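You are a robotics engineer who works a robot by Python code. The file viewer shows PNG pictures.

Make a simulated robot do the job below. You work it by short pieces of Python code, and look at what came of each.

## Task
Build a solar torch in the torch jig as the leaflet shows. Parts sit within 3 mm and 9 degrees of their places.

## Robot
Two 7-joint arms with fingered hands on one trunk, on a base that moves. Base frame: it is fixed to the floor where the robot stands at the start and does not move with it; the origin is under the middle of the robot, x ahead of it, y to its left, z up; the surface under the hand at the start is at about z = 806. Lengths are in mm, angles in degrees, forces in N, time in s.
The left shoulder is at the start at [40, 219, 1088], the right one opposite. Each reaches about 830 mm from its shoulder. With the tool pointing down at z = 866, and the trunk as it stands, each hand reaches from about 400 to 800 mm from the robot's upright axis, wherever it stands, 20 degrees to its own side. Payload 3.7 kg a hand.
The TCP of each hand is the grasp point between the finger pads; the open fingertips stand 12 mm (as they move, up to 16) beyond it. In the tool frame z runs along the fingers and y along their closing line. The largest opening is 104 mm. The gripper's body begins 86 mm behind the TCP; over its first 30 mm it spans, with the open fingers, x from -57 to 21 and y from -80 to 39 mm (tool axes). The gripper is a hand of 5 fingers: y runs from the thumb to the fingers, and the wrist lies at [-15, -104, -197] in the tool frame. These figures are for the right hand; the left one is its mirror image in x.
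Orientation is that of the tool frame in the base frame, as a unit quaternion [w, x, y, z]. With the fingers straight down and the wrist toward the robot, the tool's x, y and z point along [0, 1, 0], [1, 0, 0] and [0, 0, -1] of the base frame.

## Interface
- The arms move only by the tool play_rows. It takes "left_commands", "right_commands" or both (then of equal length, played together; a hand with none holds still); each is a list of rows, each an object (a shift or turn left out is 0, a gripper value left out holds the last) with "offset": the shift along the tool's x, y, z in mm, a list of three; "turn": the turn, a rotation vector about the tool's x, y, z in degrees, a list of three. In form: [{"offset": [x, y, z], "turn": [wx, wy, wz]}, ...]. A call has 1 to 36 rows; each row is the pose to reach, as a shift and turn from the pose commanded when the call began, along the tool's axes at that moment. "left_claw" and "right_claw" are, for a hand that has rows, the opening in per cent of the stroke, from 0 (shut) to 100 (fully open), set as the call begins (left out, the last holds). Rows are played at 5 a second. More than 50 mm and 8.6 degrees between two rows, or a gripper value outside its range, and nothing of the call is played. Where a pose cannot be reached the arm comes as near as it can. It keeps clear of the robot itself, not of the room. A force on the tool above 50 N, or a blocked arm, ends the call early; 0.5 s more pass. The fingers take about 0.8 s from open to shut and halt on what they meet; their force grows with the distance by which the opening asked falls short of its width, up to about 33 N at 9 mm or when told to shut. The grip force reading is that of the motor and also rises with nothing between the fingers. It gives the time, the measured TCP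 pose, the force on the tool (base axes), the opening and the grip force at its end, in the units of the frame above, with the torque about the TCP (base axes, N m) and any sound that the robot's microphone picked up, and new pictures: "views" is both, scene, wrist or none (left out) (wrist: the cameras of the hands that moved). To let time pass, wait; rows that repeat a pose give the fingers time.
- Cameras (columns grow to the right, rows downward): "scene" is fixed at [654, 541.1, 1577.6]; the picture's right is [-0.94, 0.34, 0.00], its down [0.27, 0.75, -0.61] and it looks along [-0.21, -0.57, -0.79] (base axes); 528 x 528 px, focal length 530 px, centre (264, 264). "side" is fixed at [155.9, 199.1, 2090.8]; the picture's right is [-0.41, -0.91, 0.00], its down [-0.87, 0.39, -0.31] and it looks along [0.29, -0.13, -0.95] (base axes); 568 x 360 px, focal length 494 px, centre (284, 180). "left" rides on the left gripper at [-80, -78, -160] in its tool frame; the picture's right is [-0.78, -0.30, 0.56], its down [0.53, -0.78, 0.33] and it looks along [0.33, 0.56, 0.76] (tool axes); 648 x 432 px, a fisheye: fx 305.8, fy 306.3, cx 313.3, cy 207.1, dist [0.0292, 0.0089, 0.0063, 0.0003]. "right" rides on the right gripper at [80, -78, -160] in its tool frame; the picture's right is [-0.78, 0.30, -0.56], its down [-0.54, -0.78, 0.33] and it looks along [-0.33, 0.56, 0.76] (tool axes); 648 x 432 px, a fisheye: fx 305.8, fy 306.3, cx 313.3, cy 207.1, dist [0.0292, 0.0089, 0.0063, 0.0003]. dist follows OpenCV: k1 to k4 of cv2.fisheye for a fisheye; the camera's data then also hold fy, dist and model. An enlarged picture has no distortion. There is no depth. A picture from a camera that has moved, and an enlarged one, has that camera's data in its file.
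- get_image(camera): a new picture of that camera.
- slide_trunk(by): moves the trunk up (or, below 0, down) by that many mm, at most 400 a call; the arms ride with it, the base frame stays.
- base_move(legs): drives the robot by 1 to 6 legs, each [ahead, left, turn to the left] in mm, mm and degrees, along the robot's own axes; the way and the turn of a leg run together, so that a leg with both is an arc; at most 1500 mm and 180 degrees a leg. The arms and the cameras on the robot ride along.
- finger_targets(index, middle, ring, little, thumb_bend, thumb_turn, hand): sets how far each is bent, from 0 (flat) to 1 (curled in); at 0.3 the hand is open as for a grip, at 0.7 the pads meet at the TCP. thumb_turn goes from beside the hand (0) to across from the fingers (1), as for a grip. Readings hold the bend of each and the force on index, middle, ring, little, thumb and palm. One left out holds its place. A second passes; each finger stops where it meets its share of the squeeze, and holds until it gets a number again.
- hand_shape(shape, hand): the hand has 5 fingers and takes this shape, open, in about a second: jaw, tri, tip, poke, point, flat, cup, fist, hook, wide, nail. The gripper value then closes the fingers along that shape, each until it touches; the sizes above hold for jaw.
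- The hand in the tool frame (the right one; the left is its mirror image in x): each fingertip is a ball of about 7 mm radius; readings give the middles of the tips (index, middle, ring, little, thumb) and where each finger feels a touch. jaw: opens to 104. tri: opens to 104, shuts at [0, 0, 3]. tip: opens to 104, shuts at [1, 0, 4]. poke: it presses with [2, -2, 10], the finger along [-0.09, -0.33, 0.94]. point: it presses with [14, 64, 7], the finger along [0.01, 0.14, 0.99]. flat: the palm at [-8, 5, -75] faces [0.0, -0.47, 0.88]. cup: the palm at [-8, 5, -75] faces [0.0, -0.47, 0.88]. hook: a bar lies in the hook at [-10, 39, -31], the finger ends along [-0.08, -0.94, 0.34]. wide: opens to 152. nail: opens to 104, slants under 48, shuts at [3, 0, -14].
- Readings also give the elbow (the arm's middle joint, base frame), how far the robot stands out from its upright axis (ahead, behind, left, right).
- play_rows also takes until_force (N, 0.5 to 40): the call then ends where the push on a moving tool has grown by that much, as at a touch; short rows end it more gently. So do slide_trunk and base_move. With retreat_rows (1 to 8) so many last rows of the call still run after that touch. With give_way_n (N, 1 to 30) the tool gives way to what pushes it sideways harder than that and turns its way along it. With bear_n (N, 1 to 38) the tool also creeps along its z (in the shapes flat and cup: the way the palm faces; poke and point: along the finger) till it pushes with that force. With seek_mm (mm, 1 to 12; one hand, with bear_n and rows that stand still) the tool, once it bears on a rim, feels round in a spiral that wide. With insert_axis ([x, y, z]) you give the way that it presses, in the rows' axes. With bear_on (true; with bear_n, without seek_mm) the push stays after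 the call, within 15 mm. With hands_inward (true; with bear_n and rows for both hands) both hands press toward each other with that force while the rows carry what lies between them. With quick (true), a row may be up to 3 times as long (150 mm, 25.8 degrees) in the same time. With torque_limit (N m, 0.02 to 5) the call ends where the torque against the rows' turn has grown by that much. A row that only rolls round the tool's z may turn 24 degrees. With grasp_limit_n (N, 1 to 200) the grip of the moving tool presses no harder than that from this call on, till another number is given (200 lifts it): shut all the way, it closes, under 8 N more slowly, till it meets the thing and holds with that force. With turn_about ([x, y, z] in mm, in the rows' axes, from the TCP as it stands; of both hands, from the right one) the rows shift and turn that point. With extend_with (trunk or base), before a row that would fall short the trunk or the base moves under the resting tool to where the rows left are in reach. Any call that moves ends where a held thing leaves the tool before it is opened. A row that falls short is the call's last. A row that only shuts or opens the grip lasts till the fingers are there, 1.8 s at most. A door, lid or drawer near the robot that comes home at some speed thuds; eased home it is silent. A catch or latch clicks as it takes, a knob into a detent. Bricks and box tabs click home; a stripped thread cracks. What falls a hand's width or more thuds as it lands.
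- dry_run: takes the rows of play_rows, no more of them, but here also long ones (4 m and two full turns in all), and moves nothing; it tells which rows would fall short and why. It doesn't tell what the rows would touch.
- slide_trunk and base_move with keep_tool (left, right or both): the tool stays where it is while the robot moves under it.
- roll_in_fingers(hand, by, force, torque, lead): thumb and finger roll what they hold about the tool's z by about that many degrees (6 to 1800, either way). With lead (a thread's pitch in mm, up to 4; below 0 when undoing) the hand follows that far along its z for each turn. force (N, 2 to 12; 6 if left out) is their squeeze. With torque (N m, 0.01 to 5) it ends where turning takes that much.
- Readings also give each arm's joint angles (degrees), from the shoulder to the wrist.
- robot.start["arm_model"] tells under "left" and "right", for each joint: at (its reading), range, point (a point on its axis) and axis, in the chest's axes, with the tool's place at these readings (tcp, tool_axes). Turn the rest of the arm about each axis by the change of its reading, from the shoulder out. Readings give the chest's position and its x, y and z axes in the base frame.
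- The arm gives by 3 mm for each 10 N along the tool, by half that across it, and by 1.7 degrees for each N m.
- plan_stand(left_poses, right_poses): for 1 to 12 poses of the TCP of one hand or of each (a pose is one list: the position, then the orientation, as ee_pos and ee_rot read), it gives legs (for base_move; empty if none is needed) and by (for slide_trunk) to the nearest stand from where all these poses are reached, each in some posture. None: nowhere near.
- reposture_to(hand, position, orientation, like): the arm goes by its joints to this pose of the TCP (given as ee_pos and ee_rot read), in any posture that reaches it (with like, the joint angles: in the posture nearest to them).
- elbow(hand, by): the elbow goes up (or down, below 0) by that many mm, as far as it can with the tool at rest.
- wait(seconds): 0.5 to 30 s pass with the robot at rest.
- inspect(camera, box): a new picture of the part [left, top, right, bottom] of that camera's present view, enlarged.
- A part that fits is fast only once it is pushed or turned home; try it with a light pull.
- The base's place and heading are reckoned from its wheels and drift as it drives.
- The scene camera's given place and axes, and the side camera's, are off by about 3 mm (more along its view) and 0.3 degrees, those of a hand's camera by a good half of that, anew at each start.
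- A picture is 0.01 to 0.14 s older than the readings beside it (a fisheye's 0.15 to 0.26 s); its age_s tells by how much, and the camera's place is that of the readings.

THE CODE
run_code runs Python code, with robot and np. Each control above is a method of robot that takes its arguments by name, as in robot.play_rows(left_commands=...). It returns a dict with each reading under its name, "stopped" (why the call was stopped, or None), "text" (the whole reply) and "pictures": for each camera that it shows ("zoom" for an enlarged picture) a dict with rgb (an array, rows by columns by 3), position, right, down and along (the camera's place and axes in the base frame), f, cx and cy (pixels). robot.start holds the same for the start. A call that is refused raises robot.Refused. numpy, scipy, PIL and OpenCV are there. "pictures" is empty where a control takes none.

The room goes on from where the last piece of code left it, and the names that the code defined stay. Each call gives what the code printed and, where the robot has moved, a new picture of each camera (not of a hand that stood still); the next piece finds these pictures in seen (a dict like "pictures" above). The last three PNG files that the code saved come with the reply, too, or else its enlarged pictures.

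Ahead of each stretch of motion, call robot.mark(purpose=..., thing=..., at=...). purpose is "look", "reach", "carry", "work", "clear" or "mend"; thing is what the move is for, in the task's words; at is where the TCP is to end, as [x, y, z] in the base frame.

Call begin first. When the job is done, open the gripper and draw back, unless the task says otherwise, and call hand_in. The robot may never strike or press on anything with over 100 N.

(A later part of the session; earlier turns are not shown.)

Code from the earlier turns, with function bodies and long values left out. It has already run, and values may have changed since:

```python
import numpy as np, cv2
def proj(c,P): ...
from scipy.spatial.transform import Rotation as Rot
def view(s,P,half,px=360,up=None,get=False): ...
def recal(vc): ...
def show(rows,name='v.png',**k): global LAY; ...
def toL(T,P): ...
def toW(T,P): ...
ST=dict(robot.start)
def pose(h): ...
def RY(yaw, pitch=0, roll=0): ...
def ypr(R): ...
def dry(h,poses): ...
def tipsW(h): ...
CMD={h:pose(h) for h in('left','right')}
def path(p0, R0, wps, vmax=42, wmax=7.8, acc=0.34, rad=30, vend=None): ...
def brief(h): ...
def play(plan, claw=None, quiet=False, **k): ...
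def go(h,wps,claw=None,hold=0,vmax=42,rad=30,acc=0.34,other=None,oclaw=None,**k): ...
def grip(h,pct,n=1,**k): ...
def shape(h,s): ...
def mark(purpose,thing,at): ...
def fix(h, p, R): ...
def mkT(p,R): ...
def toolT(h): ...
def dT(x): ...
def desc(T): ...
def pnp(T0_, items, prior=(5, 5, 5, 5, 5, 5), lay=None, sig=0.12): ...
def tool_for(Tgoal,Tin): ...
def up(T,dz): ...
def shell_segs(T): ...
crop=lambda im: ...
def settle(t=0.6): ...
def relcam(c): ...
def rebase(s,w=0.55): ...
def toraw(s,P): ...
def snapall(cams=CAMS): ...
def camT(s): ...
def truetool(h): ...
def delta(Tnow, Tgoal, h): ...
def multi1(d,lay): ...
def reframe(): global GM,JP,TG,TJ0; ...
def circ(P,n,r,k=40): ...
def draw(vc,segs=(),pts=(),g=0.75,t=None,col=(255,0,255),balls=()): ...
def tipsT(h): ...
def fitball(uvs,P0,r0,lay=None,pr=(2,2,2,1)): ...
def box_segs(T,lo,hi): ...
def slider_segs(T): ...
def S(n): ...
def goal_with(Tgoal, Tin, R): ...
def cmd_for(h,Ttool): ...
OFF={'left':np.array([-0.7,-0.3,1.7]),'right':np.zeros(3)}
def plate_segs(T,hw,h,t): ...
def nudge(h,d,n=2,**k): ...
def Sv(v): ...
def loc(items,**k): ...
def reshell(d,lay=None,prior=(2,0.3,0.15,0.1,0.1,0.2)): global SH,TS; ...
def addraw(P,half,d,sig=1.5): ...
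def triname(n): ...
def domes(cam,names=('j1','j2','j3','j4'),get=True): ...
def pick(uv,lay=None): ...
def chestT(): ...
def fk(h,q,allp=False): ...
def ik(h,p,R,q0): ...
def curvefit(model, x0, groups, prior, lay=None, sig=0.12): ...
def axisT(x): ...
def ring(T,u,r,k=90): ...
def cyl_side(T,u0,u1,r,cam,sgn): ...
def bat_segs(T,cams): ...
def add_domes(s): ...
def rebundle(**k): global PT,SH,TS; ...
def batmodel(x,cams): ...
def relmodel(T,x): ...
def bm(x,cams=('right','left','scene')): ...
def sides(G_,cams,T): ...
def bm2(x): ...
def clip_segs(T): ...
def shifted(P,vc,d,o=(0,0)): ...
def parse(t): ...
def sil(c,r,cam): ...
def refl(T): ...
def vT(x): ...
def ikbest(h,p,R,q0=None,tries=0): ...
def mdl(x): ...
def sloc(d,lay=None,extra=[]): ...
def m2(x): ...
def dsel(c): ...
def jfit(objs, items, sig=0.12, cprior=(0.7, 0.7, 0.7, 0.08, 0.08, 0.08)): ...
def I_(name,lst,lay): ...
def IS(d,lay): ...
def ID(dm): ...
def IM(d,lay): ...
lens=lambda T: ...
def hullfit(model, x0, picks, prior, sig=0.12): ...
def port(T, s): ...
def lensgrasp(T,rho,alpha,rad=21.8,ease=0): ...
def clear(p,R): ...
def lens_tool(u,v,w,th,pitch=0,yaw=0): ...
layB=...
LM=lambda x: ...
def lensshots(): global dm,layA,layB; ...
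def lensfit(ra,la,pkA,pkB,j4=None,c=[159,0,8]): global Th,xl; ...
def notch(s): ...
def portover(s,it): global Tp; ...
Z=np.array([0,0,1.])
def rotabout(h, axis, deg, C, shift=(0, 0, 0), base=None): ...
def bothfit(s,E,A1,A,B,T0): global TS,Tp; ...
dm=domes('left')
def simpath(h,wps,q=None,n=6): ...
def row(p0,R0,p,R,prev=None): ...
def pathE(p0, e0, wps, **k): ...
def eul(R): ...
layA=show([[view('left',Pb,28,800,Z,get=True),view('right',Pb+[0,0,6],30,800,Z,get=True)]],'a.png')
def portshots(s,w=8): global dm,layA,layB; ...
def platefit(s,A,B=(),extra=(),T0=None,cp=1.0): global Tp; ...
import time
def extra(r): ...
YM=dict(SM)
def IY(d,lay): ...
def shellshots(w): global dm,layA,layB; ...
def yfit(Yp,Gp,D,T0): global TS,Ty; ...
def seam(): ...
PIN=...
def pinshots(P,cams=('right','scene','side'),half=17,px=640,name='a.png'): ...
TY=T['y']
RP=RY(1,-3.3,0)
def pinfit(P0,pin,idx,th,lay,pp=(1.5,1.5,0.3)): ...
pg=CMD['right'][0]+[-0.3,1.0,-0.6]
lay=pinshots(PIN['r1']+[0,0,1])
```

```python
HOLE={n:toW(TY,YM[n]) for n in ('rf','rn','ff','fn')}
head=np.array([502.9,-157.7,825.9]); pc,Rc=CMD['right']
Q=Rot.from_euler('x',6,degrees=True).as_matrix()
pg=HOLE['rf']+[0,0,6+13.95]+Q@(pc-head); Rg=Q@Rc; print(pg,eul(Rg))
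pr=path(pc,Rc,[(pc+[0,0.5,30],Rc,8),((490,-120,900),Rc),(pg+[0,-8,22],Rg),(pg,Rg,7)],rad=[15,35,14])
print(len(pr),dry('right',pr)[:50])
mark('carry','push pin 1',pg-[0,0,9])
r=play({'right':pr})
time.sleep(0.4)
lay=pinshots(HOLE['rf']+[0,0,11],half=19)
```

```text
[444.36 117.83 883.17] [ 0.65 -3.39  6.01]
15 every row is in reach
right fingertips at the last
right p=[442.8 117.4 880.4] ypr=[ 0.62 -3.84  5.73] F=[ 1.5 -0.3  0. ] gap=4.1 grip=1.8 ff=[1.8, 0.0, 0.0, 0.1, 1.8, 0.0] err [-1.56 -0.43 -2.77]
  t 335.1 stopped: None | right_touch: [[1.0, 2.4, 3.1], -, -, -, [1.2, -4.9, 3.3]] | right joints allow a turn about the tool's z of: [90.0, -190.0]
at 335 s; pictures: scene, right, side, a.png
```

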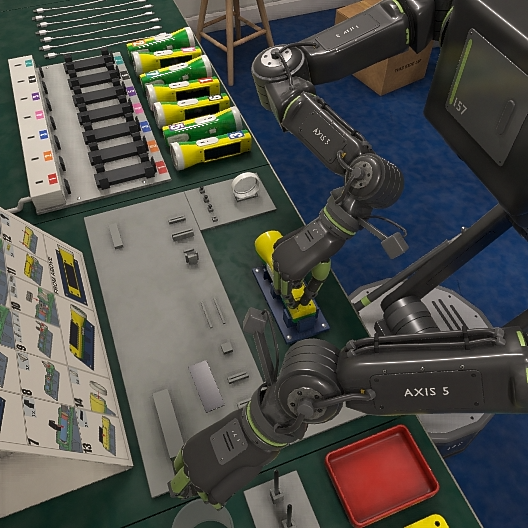

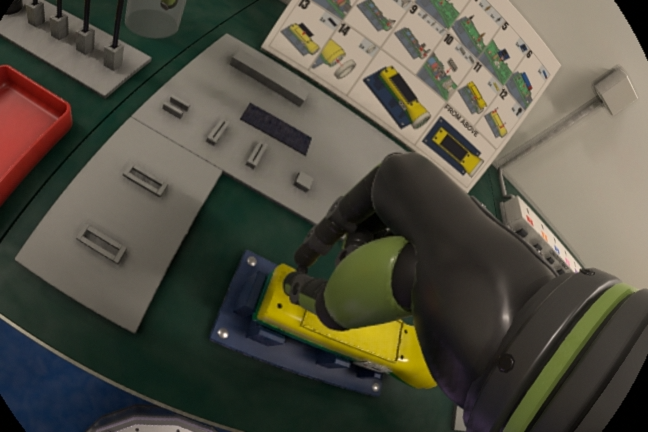

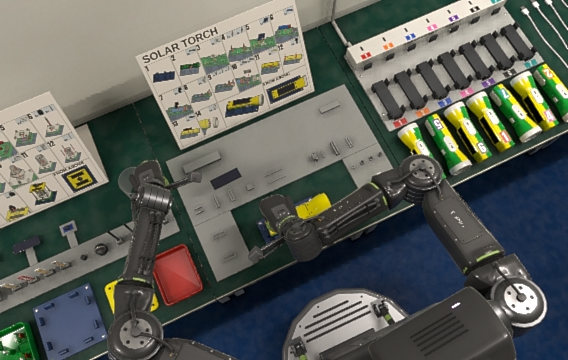

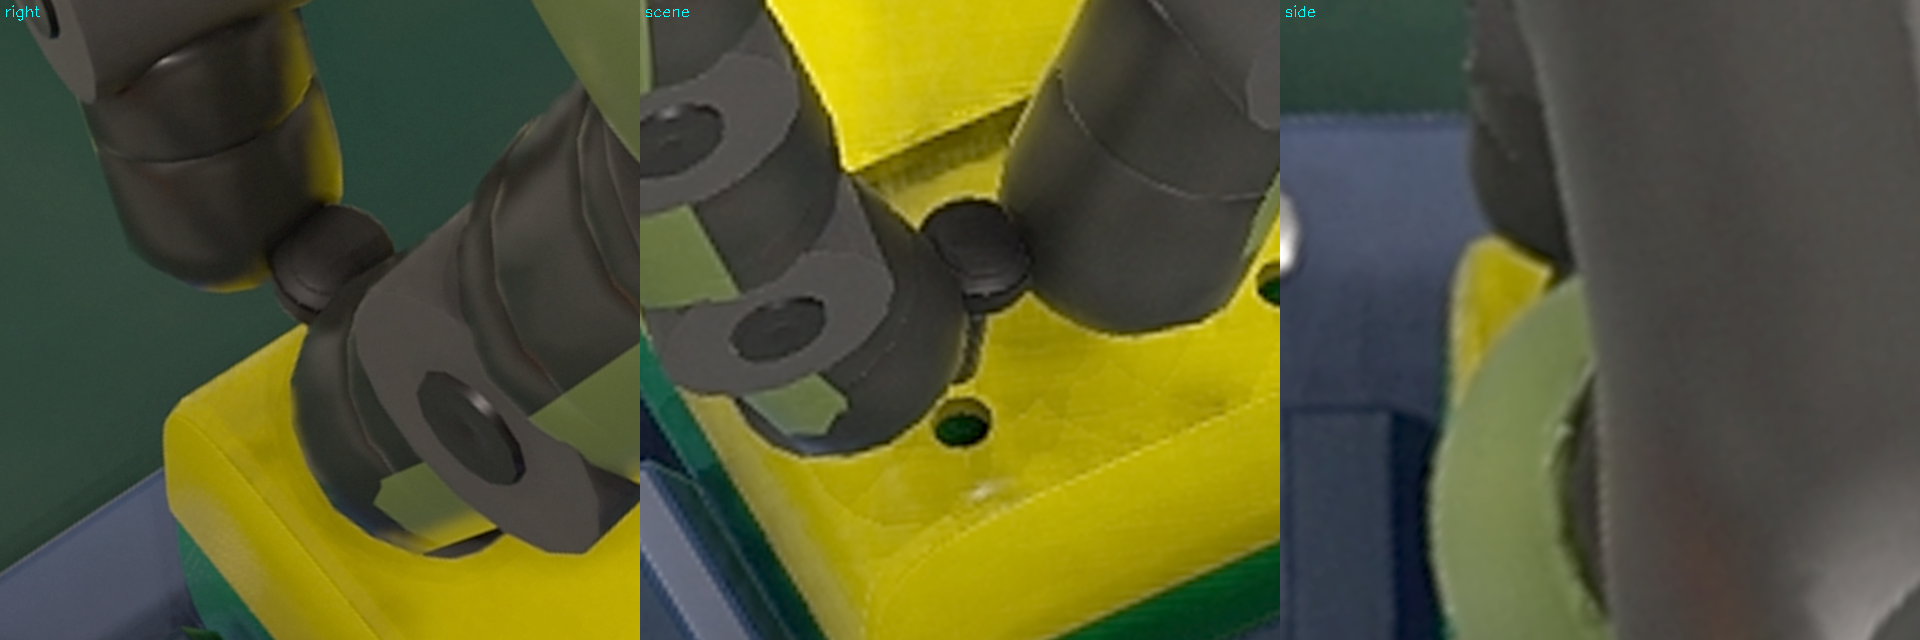

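```python
def enh(vc,g=0.6):
    vc=dict(vc); vc['rgb']=np.clip(255*(vc['rgb']/255.)**g*1.05,0,255).astype(np.uint8); return vc
def pinzoom(C,n):
    global dm,layA,layB
    dm=domes('right')
    layA=show([[enh(view('right',C,8,900,Z,get=True)),enh(view('scene',C-[0,0,7],10,900,Z,get=True))]],'a.png')
    layB=show([[view('right',toW(TY,[6,-4,14]),24,640,Z,get=True),view('right',toW(TY,[106,-4,14]),24,640,Z,get=True),view('scene',HOLE[n],30,640,Z,get=True)]],'b.png')
pinzoom(HOLE['rf']+[0,0,19],'rf')
```

```text
right domes [('j1', [0.28, 0.39]), ('j3', [0.35, 0.29]), ('j4', [0.18, 0.1])]
at 335 s; pictures: a.png, b.png
```

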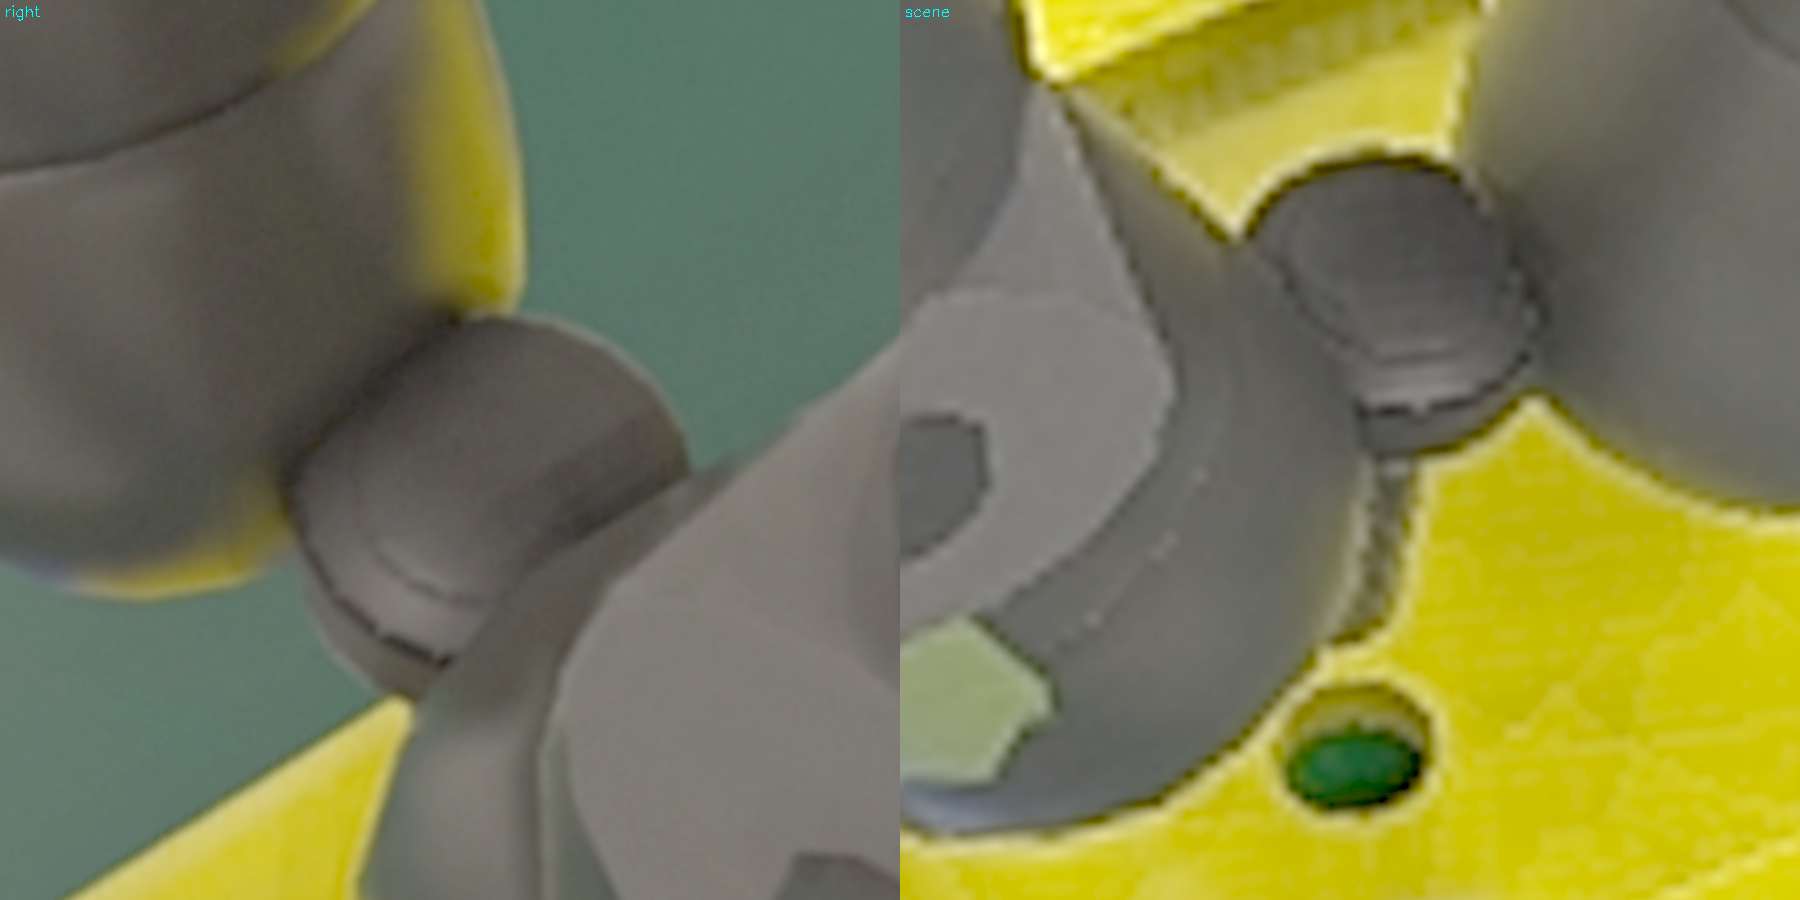

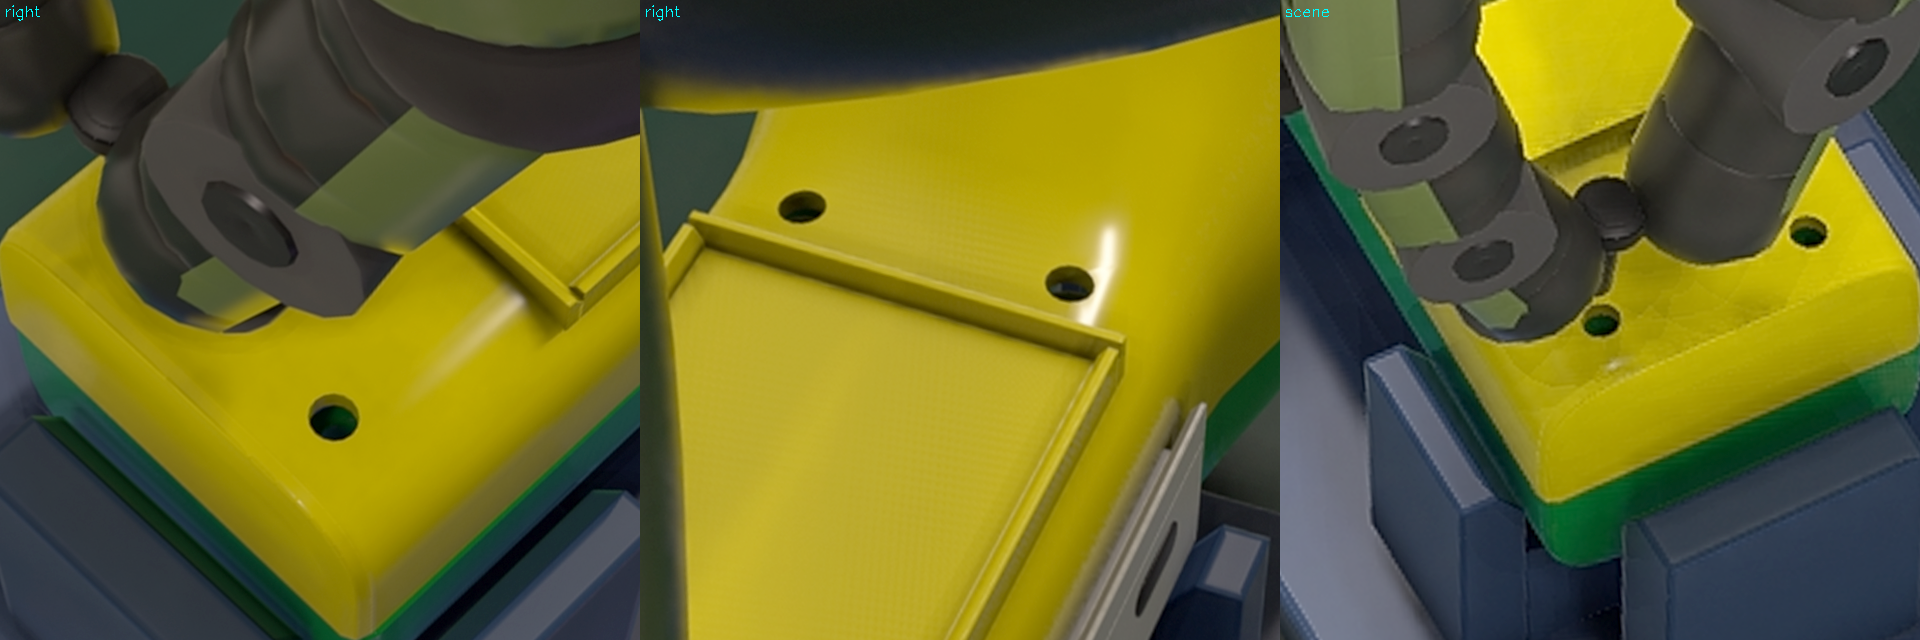

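```python
from scipy.optimize import least_squares
from scipy.spatial import ConvexHull
TH=np.linspace(0,2*np.pi,241)
def circ(T,r,z): return toW(T,np.c_[r*np.cos(TH),r*np.sin(TH),np.full_like(TH,z)])
def pinT(x): return mkT(x[:3],Rot.from_euler('xy',x[3:5],degrees=True).as_matrix())
def pinpose(P0,top,bot,shank,lay,L=13.9,Ls=0.3,n=None,rs=1.45):
    K=[(k,recal(pick(u,lay)[0]),pick(u,lay)[1]) for k,us in (('t',top),('b',bot),('s',shank)) for u in us]
    def e(x):
        T=pinT(x); out=[]
        for k,vc,u in K:
            sc=np.linalg.norm(x[:3]-vc['position'])/vc['f']
            if k=='s':
                E=ConvexHull(proj(vc,np.r_[circ(T,rs,-2.3),circ(T,rs,-x[5])])).equations; out.append((E[:,:2]@u+E[:,2]).max()*sc)
            else:
                c=proj(vc,circ(T,x[6],0 if k=='t' else -2.3)); d=np.linalg.norm(c-u,axis=1); i=min(d.argmin(),len(c)-2); t=c[i+1]-c[i]; t/=np.linalg.norm(t); w=u-c[i]; out.append((t[0]*w[1]-t[1]*w[0])*sc)
        return np.array(out)
    x0=np.r_[P0,0,0,L,3.6]; pr=np.array([5,5,5,15,15,Ls,0.05])
    s=least_squares(lambda x:np.r_[e(x)/0.08,(x-x0)/pr],x0,loss='soft_l1',f_scale=2); x=s.x; T=pinT(x)
    print('pin',x,'sd',np.sqrt(np.diag(np.linalg.pinv(s.jac.T@s.jac))),'\n res',e(x))
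    if n: print('head-hole',x[:3]-HOLE[n],'tip-hole',toW(T,[0,0,-x[5]])-HOLE[n])
    sg=[]
    for r_,z_ in ((3.6,0),(3.6,-2.3),(rs,-x[5])):
        c=circ(T,r_,z_)[::10]; sg+=list(zip(c[:-1],c[1:]))
    if n: c=circ(mkT(HOLE[n],np.eye(3)),1.85,0)[::10]; sg+=list(zip(c[:-1],c[1:]))
    sg.append((x[:3],toW(T,[0,0,-x[5]])))
    show([[recal(l[2]) for l in lay]],'a.png',segs=sg); return T
def locY(d,lay,ex=(),pr=(0.3,0.3,0.15,0.3,0.05,0.15)):
    global TY,HOLE
    T=jfit({'y':(TY,pr)},ID(dm)+IY(d,lay)+list(ex),cprior=(1.2,1.2,1.2,.15,.15,.15)); TY=T['y']; HOLE={n:toW(TY,YM[n]) for n in ('rf','rn','ff','fn')}; print(desc(TY))
locY({'rn':[(333,417),(1808,232)],'ff':(802,207),'fn':(1070,283),'rf':(1601,321)},layB)
Tpin=pinpose(HOLE['rf']+[0,0,19],[(540,316),(610,350),(660,402),(688,460),(292,495),(305,560),(345,612),(385,640),(440,664),(1245,235),(1290,180),(1370,152),(1440,158),(1545,310),(1520,365),(1470,400),(1420,412),(1365,410)],
   [(305,600),(335,655),(385,695),(1375,460),(1440,455),(1510,415)],[(1418,470),(1408,540),(1398,600),(1378,630),(1335,648)],layA,n='rf')
```

```text
shot right [-0.09 -0.32 -0.26  0.02  0.02  0.09]
  y d [-0.07 -0.07  0.02 -0.14 -0.    0.03] sd [0.1  0.1  0.12 0.26 0.05 0.07]
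 res [0.02 0.01 0.02 0.02 0.04 0.06 0.08 0.05]
p=[432.64 117.75 842.74] rot=[  0.35  -0.27 -89.45]
pin [442.77 117.85 877.94  -4.73  -2.91  13.84   3.51] sd [0.06 0.06 0.11 0.63 0.56 0.27 0.03] 
 res [ 0.29  0.17  0.08  0.09  0.04 -0.03 -0.14 -0.19 -0.15 -0.32 -0.37 -0.32 -0.19  0.13  0.21  0.15  0.08  0.03 -0.02 -0.09 -0.18 -0.08  0.01  0.14 -0.01  0.03
  0.02 -0.05  0.02]
head-hole [-0.76  0.01 18.62] tip-hole [-0.06 -1.13  4.85]
at 335 s; pictures: a.png
```

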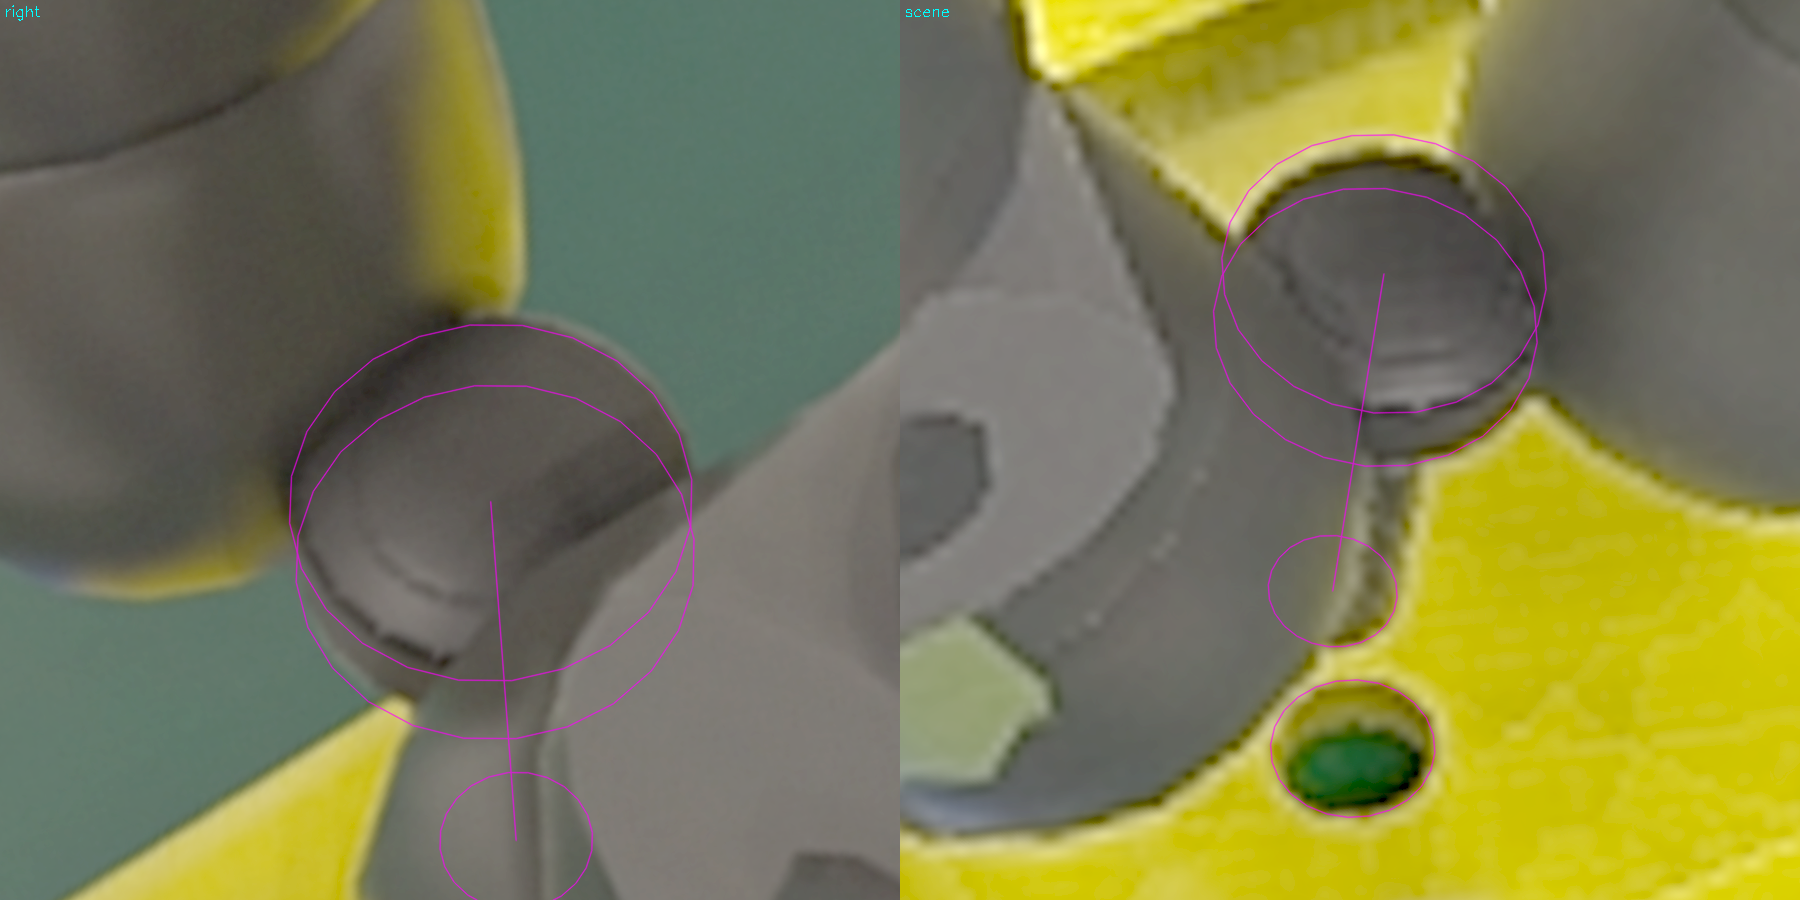

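```python
def pinmove(Tpin,n,h,L=13.85,gain=1.0):
    rv=Rot.from_matrix(Tpin[:3,:3]).as_rotvec()*gain; tip=toW(Tpin,[0,0,-L])
    return rotabout('right',-rv,np.degrees(np.linalg.norm(rv)),tip,HOLE[n]+[0,0,h]-tip)
pg,Rg=pinmove(Tpin,'rf',1.3,gain=0.85); print(pg-CMD['right'][0],eul(Rg))
p0,R0=CMD['right']
r=play({'right':[(p0+(pg-p0)*[1,1,0.3],Rg),(p0+(pg-p0)*[1,1,0.7],Rg),(pg,Rg)]},until_force=1.5)
time.sleep(0.4); snapall()
pinzoom(HOLE['rf']+[0,0,15],'rf')
```

```text
[ 0.77 -0.03 -3.51] [ 0.6  -0.95 10.05]
right p=[443.9 117.9 876.5] ypr=[ 0.71 -1.2  10.22] F=[-0.1  0.3  0.4] gap=4.1 grip=1.6 ff=[1.8, 0.1, 0.1, 0.0, 1.8, 0.1] err [-1.23  0.1  -3.16]
  t 336.1 stopped: None | right_touch: [[1.2, 2.1, 4.1], -, -, -, [1.1, -5.3, 3.3]] | right joints allow a turn about the tool's z of: [100.0, -70.0]
right domes [('j1', [-0.3, 0.02]), ('j3', [-0.29, -0.16]), ('j4', [-0.39, -0.14])]
at 336 s; pictures: scene, right, side, a.png, b.png
```

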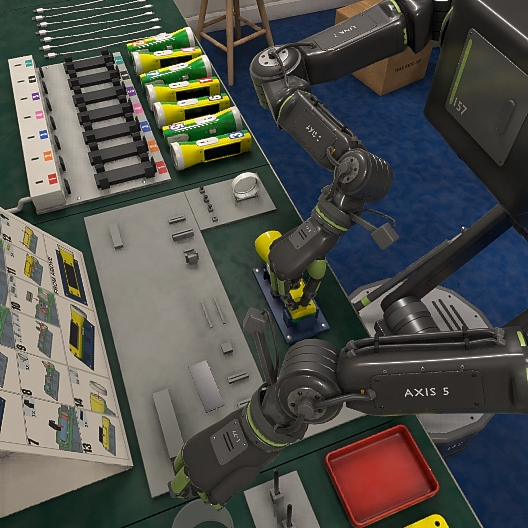

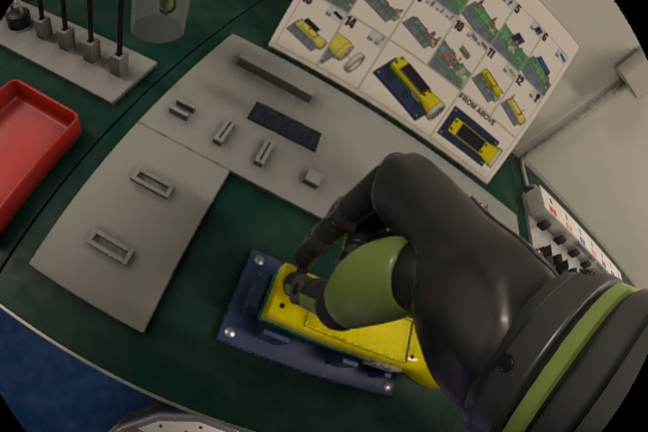

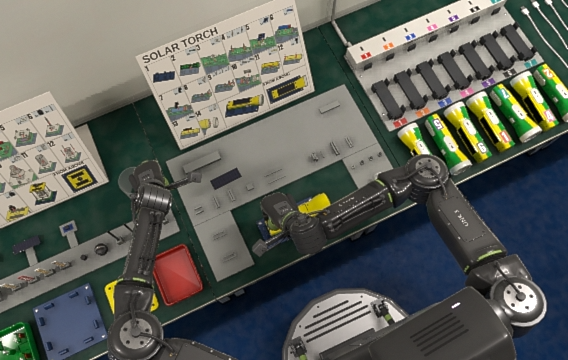

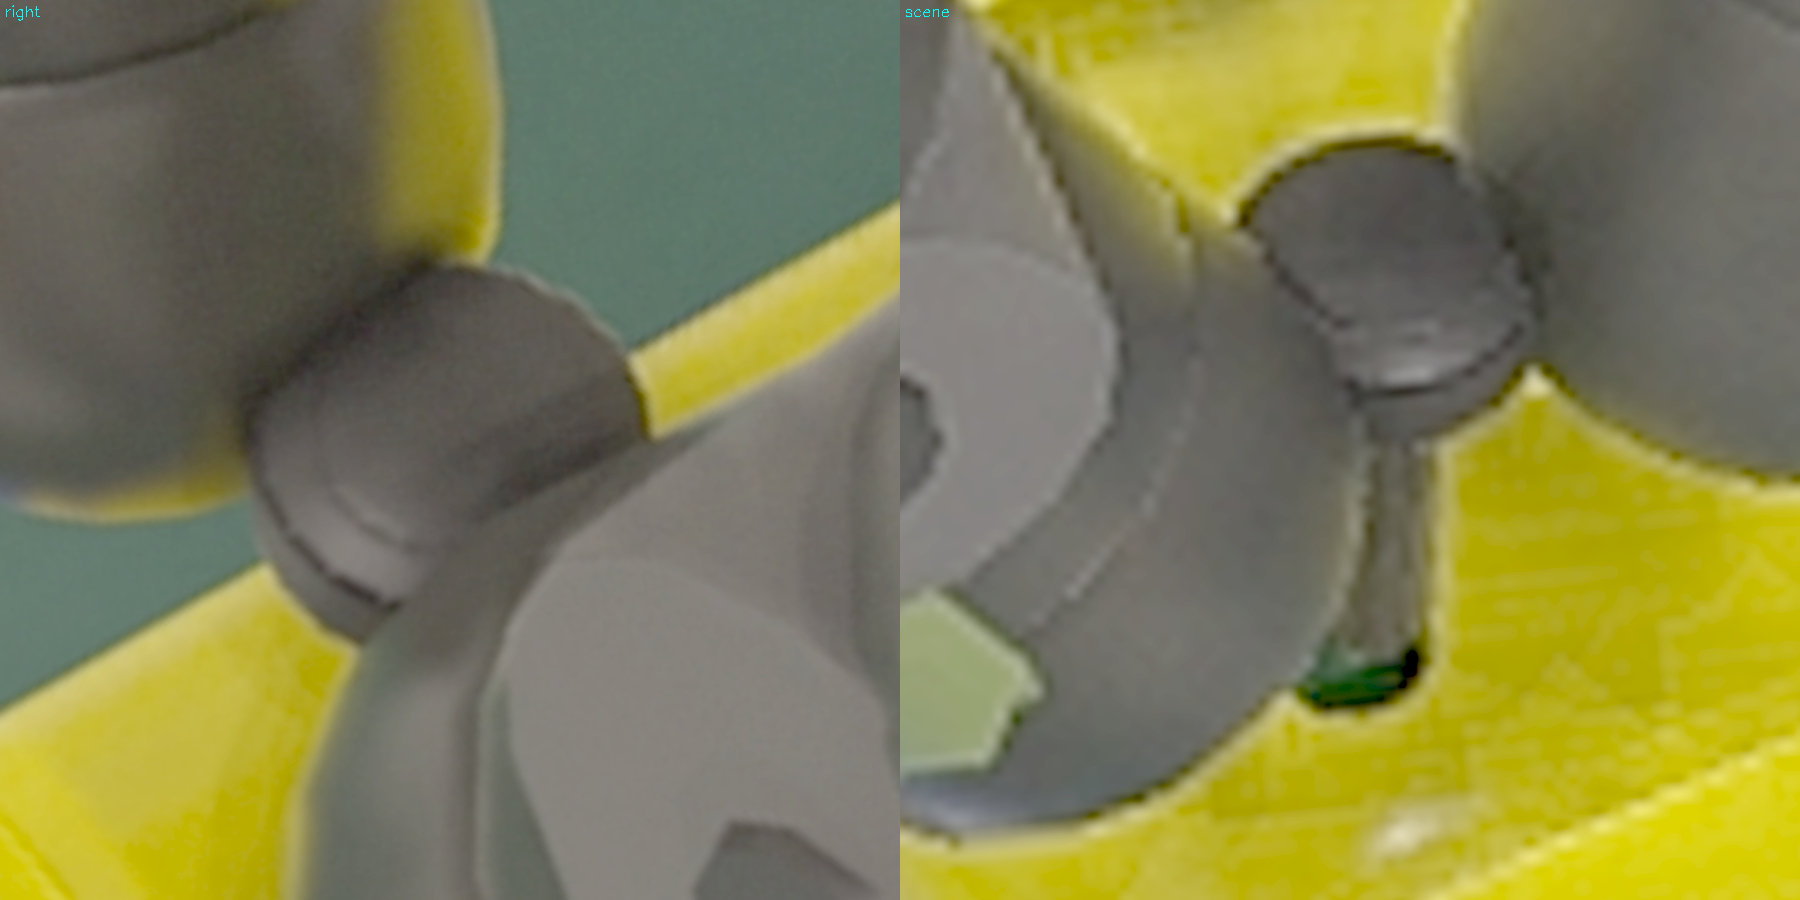

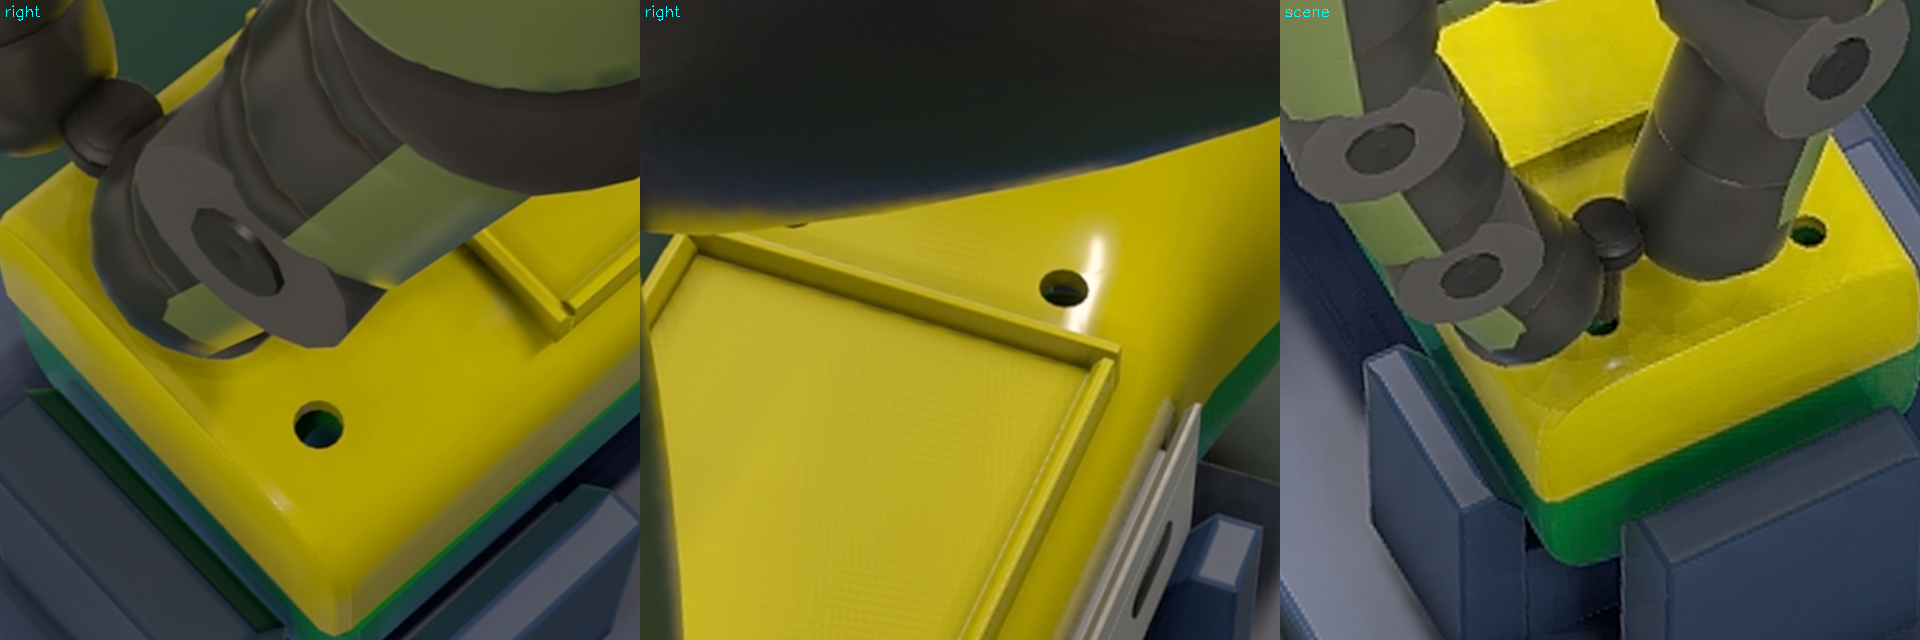

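```python
locY({'rn':[(319,424),(1808,232)],'fn':(1064,288)},layB)
Tpin=pinpose(HOLE['rf']+[0,0,15],[(490,268),(560,296),(615,350),(645,410),(250,440),(262,500),(300,560),(340,588),(385,607),(1240,215),(1290,162),(1370,138),(1440,145),(1535,290),(1510,345),(1460,382),(1410,393),(1355,392)],
   [(262,555),(295,605),(345,638),(1385,444),(1450,436),(1510,398)],[(1436,460),(1431,540),(1425,610),(1400,655),(1355,668)],layA,n='rf')
```

```text
shot right [ 0.16  0.22 -0.36  0.03  0.03  0.  ]
  y d [-0.03 -0.02  0.01 -0.01 -0.    0.03] sd [0.12 0.12 0.13 0.29 0.05 0.08]
 res [0.06 0.04 0.01 0.02 0.04 0.01]
p=[432.63 117.77 842.75] rot=[  0.34  -0.27 -89.42]
pin [443.09 117.61 874.32   0.62  -0.28  13.95   3.56] sd [0.09 0.04 0.   0.73 0.63 0.25 0.03] 
 res [ 0.48  0.36  0.15  0.    0.16 -0.04 -0.21 -0.35 -0.45 -0.57 -0.42 -0.24 -0.04  0.32  0.37  0.3   0.13 -0.01 -0.04 -0.28 -0.54 -0.14  0.11  0.3   0.17  0.06
 -0.07 -0.04  0.04]
head-hole [-0.42 -0.26 15.  ] tip-hole [-0.35 -0.11  1.05]
at 336 s; pictures: a.png
```

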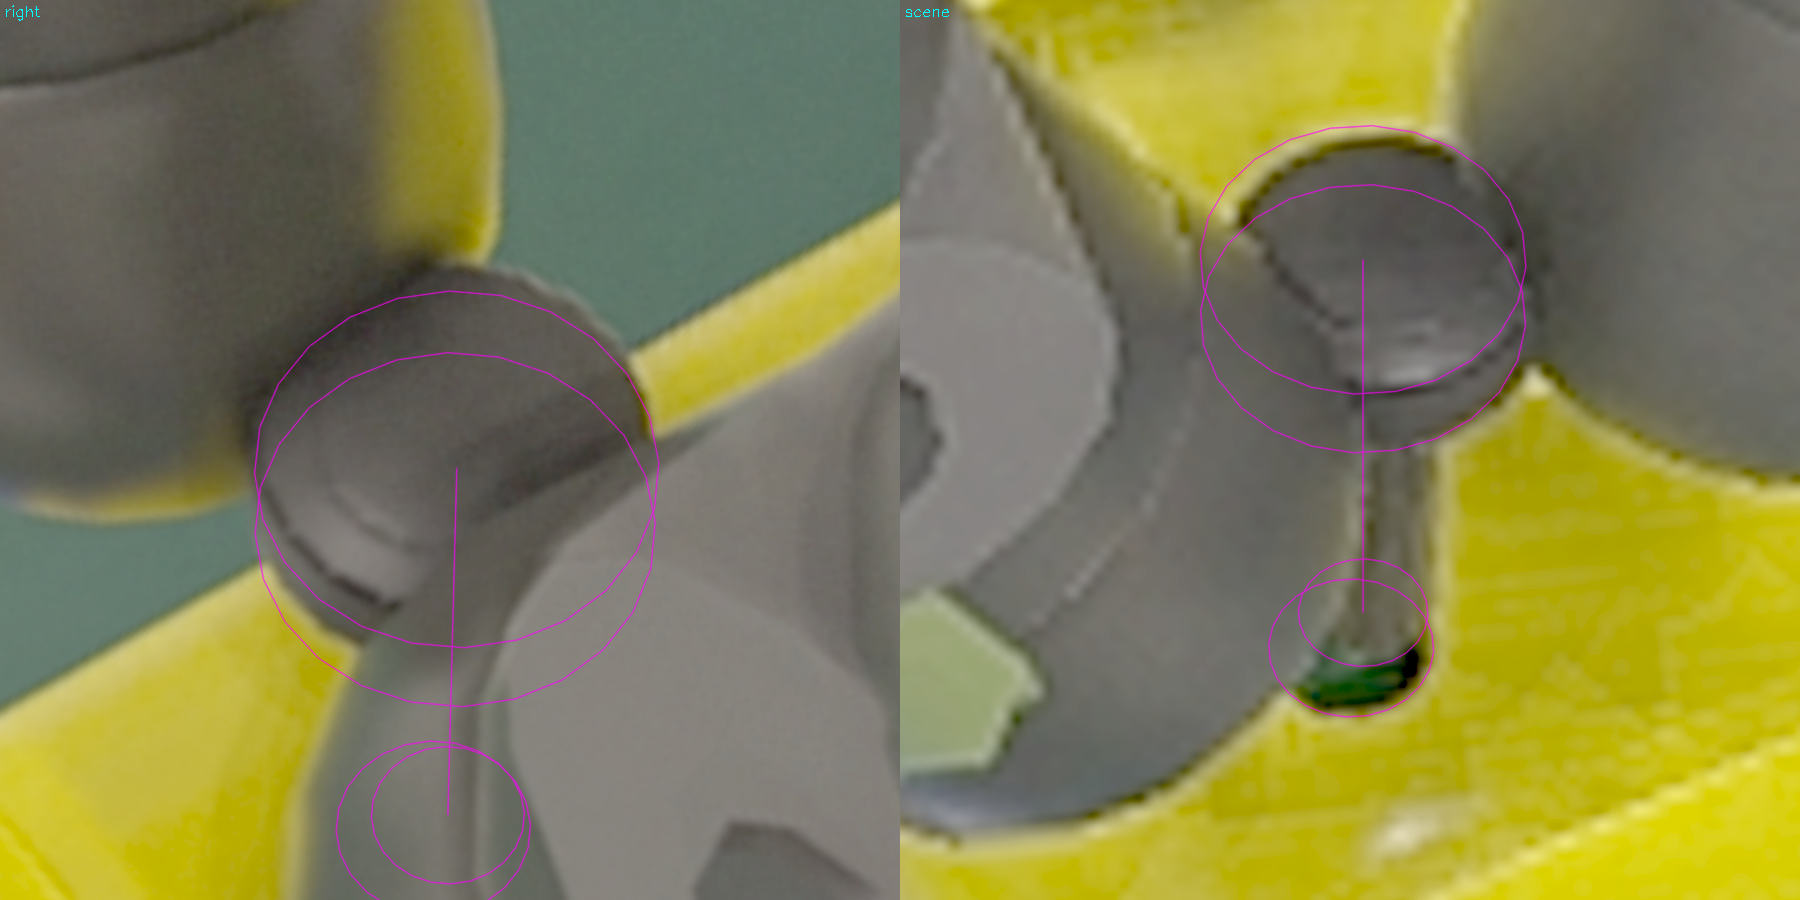

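```python
def pinpose(P0,top,bot,shank,lay,L=13.9,Ls=0.25,n=None,rs=1.45):
    K=[(k,recal(pick(u,lay)[0]),pick(u,lay)[1]) for k,us in (('t',top),('b',bot),('s',shank)) for u in us]
    P0=np.array(P0,float); mk=lambda x:pinT(np.r_[P0+x[:3],x[3:5]])
    def e(x):
        T=mk(x); out=[]; H={}
        for k,vc,u in K:
            sc=np.linalg.norm(P0-vc['position'])/vc['f']; key=(k,id(vc))
            if key not in H: H[key]=ConvexHull(proj(vc,np.r_[circ(T,rs,-2.3),circ(T,rs,-x[5])] if k=='s' else circ(T,x[6] if vc['shot']['cam']!='scene' else x[7],0 if k=='t' else -2.3)[:-1])).equations
            E=H[key]; out.append((E[:,:2]@u+E[:,2]).max()*sc)
        return np.array(out)
    x0=np.r_[0,0,0,0,0,L,3.6,3.5]; pr=np.array([5,5,5,15,15,Ls,0.06,0.1])
    s=least_squares(lambda x:np.r_[e(x)/0.08,(x-x0)/pr],x0+1e-3,loss='soft_l1',f_scale=2); x=s.x; T=mk(x)
    print('pin',T[:3,3],x[3:],'sd',np.sqrt(np.diag(np.linalg.pinv(s.jac.T@s.jac))),'\n res',e(x))
    if n: print('head-hole',T[:3,3]-HOLE[n],'tip-hole',toW(T,[0,0,-x[5]])-HOLE[n])
    sg=[]
    for r_,z_ in ((3.6,0),(3.6,-2.3),(rs,-x[5])):
        c=circ(T,r_,z_)[::10]; sg+=list(zip(c[:-1],c[1:]))
    if n: c=circ(mkT(HOLE[n],np.eye(3)),1.85,0)[::10]; sg+=list(zip(c[:-1],c[1:]))
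    sg.append((T[:3,3],toW(T,[0,0,-x[5]])))
    show([[recal(l[2]) for l in lay]],'a.png',segs=sg); return T
Tpin=pinpose(HOLE['rf']+[0,0,15],[(490,268),(560,296),(615,350),(645,410),(250,440),(262,500),(300,560),(340,588),(385,607),(1240,215),(1290,162),(1370,138),(1440,145),(1535,290),(1510,345),(1460,382),(1410,393),(1355,392)],
   [(262,555),(295,605),(345,638),(1385,444),(1450,436),(1510,398)],[(1436,460),(1431,540),(1425,610),(1400,655),(1355,668)],layA,n='rf')
```

```text
pin [443.19 117.61 874.42] [ 1.24 -0.13 13.84  3.51  3.65] sd [0.09 0.06 0.13 0.71 0.6  0.23 0.04 0.06] 
 res [ 0.43  0.33  0.16  0.06  0.14 -0.01 -0.11 -0.22 -0.29 -0.73 -0.53 -0.31 -0.09  0.32  0.39  0.31  0.11 -0.05 -0.04 -0.22 -0.44 -0.18  0.09  0.29  0.2   0.07
 -0.08 -0.05  0.03]
head-hole [-0.32 -0.26 15.1 ] tip-hole [-0.29  0.04  1.26]
at 336 s; pictures: a.png
```

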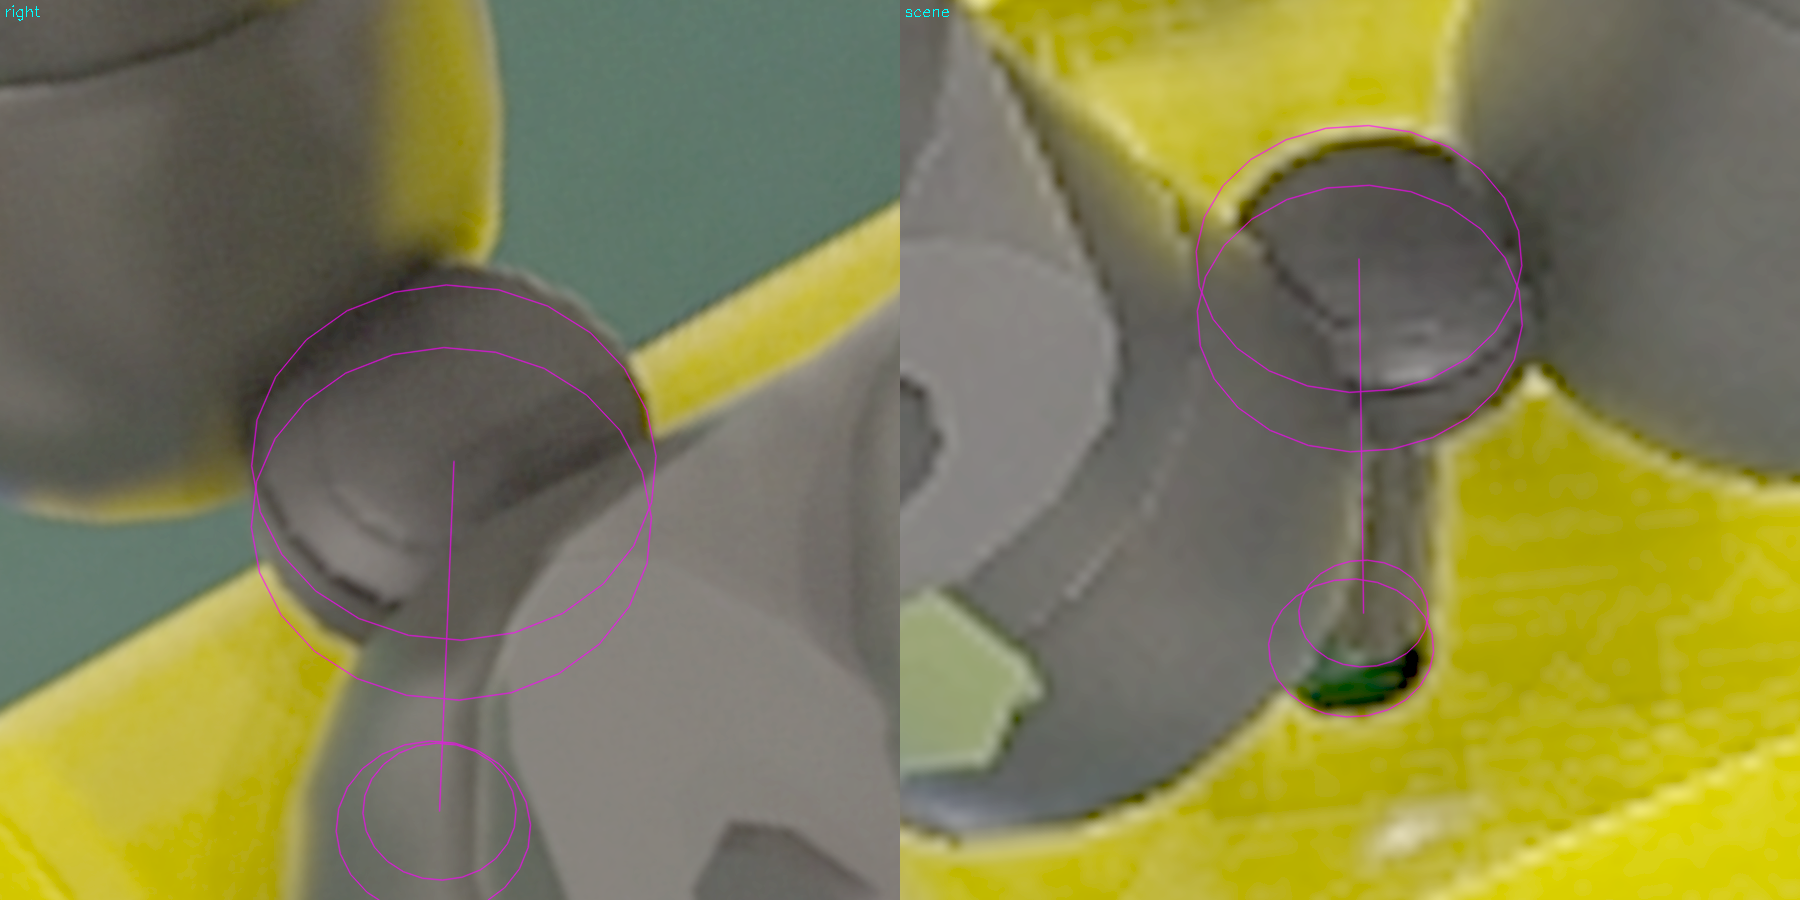

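```python
snapall(); pinzoom(HOLE['rf']+[0,0,15],'rf')
```

```text
right domes [('j1', [-0.29, 0.03]), ('j3', [-0.29, -0.16]), ('j4', [-0.39, -0.14])]
at 336 s; pictures: a.png, b.png
```

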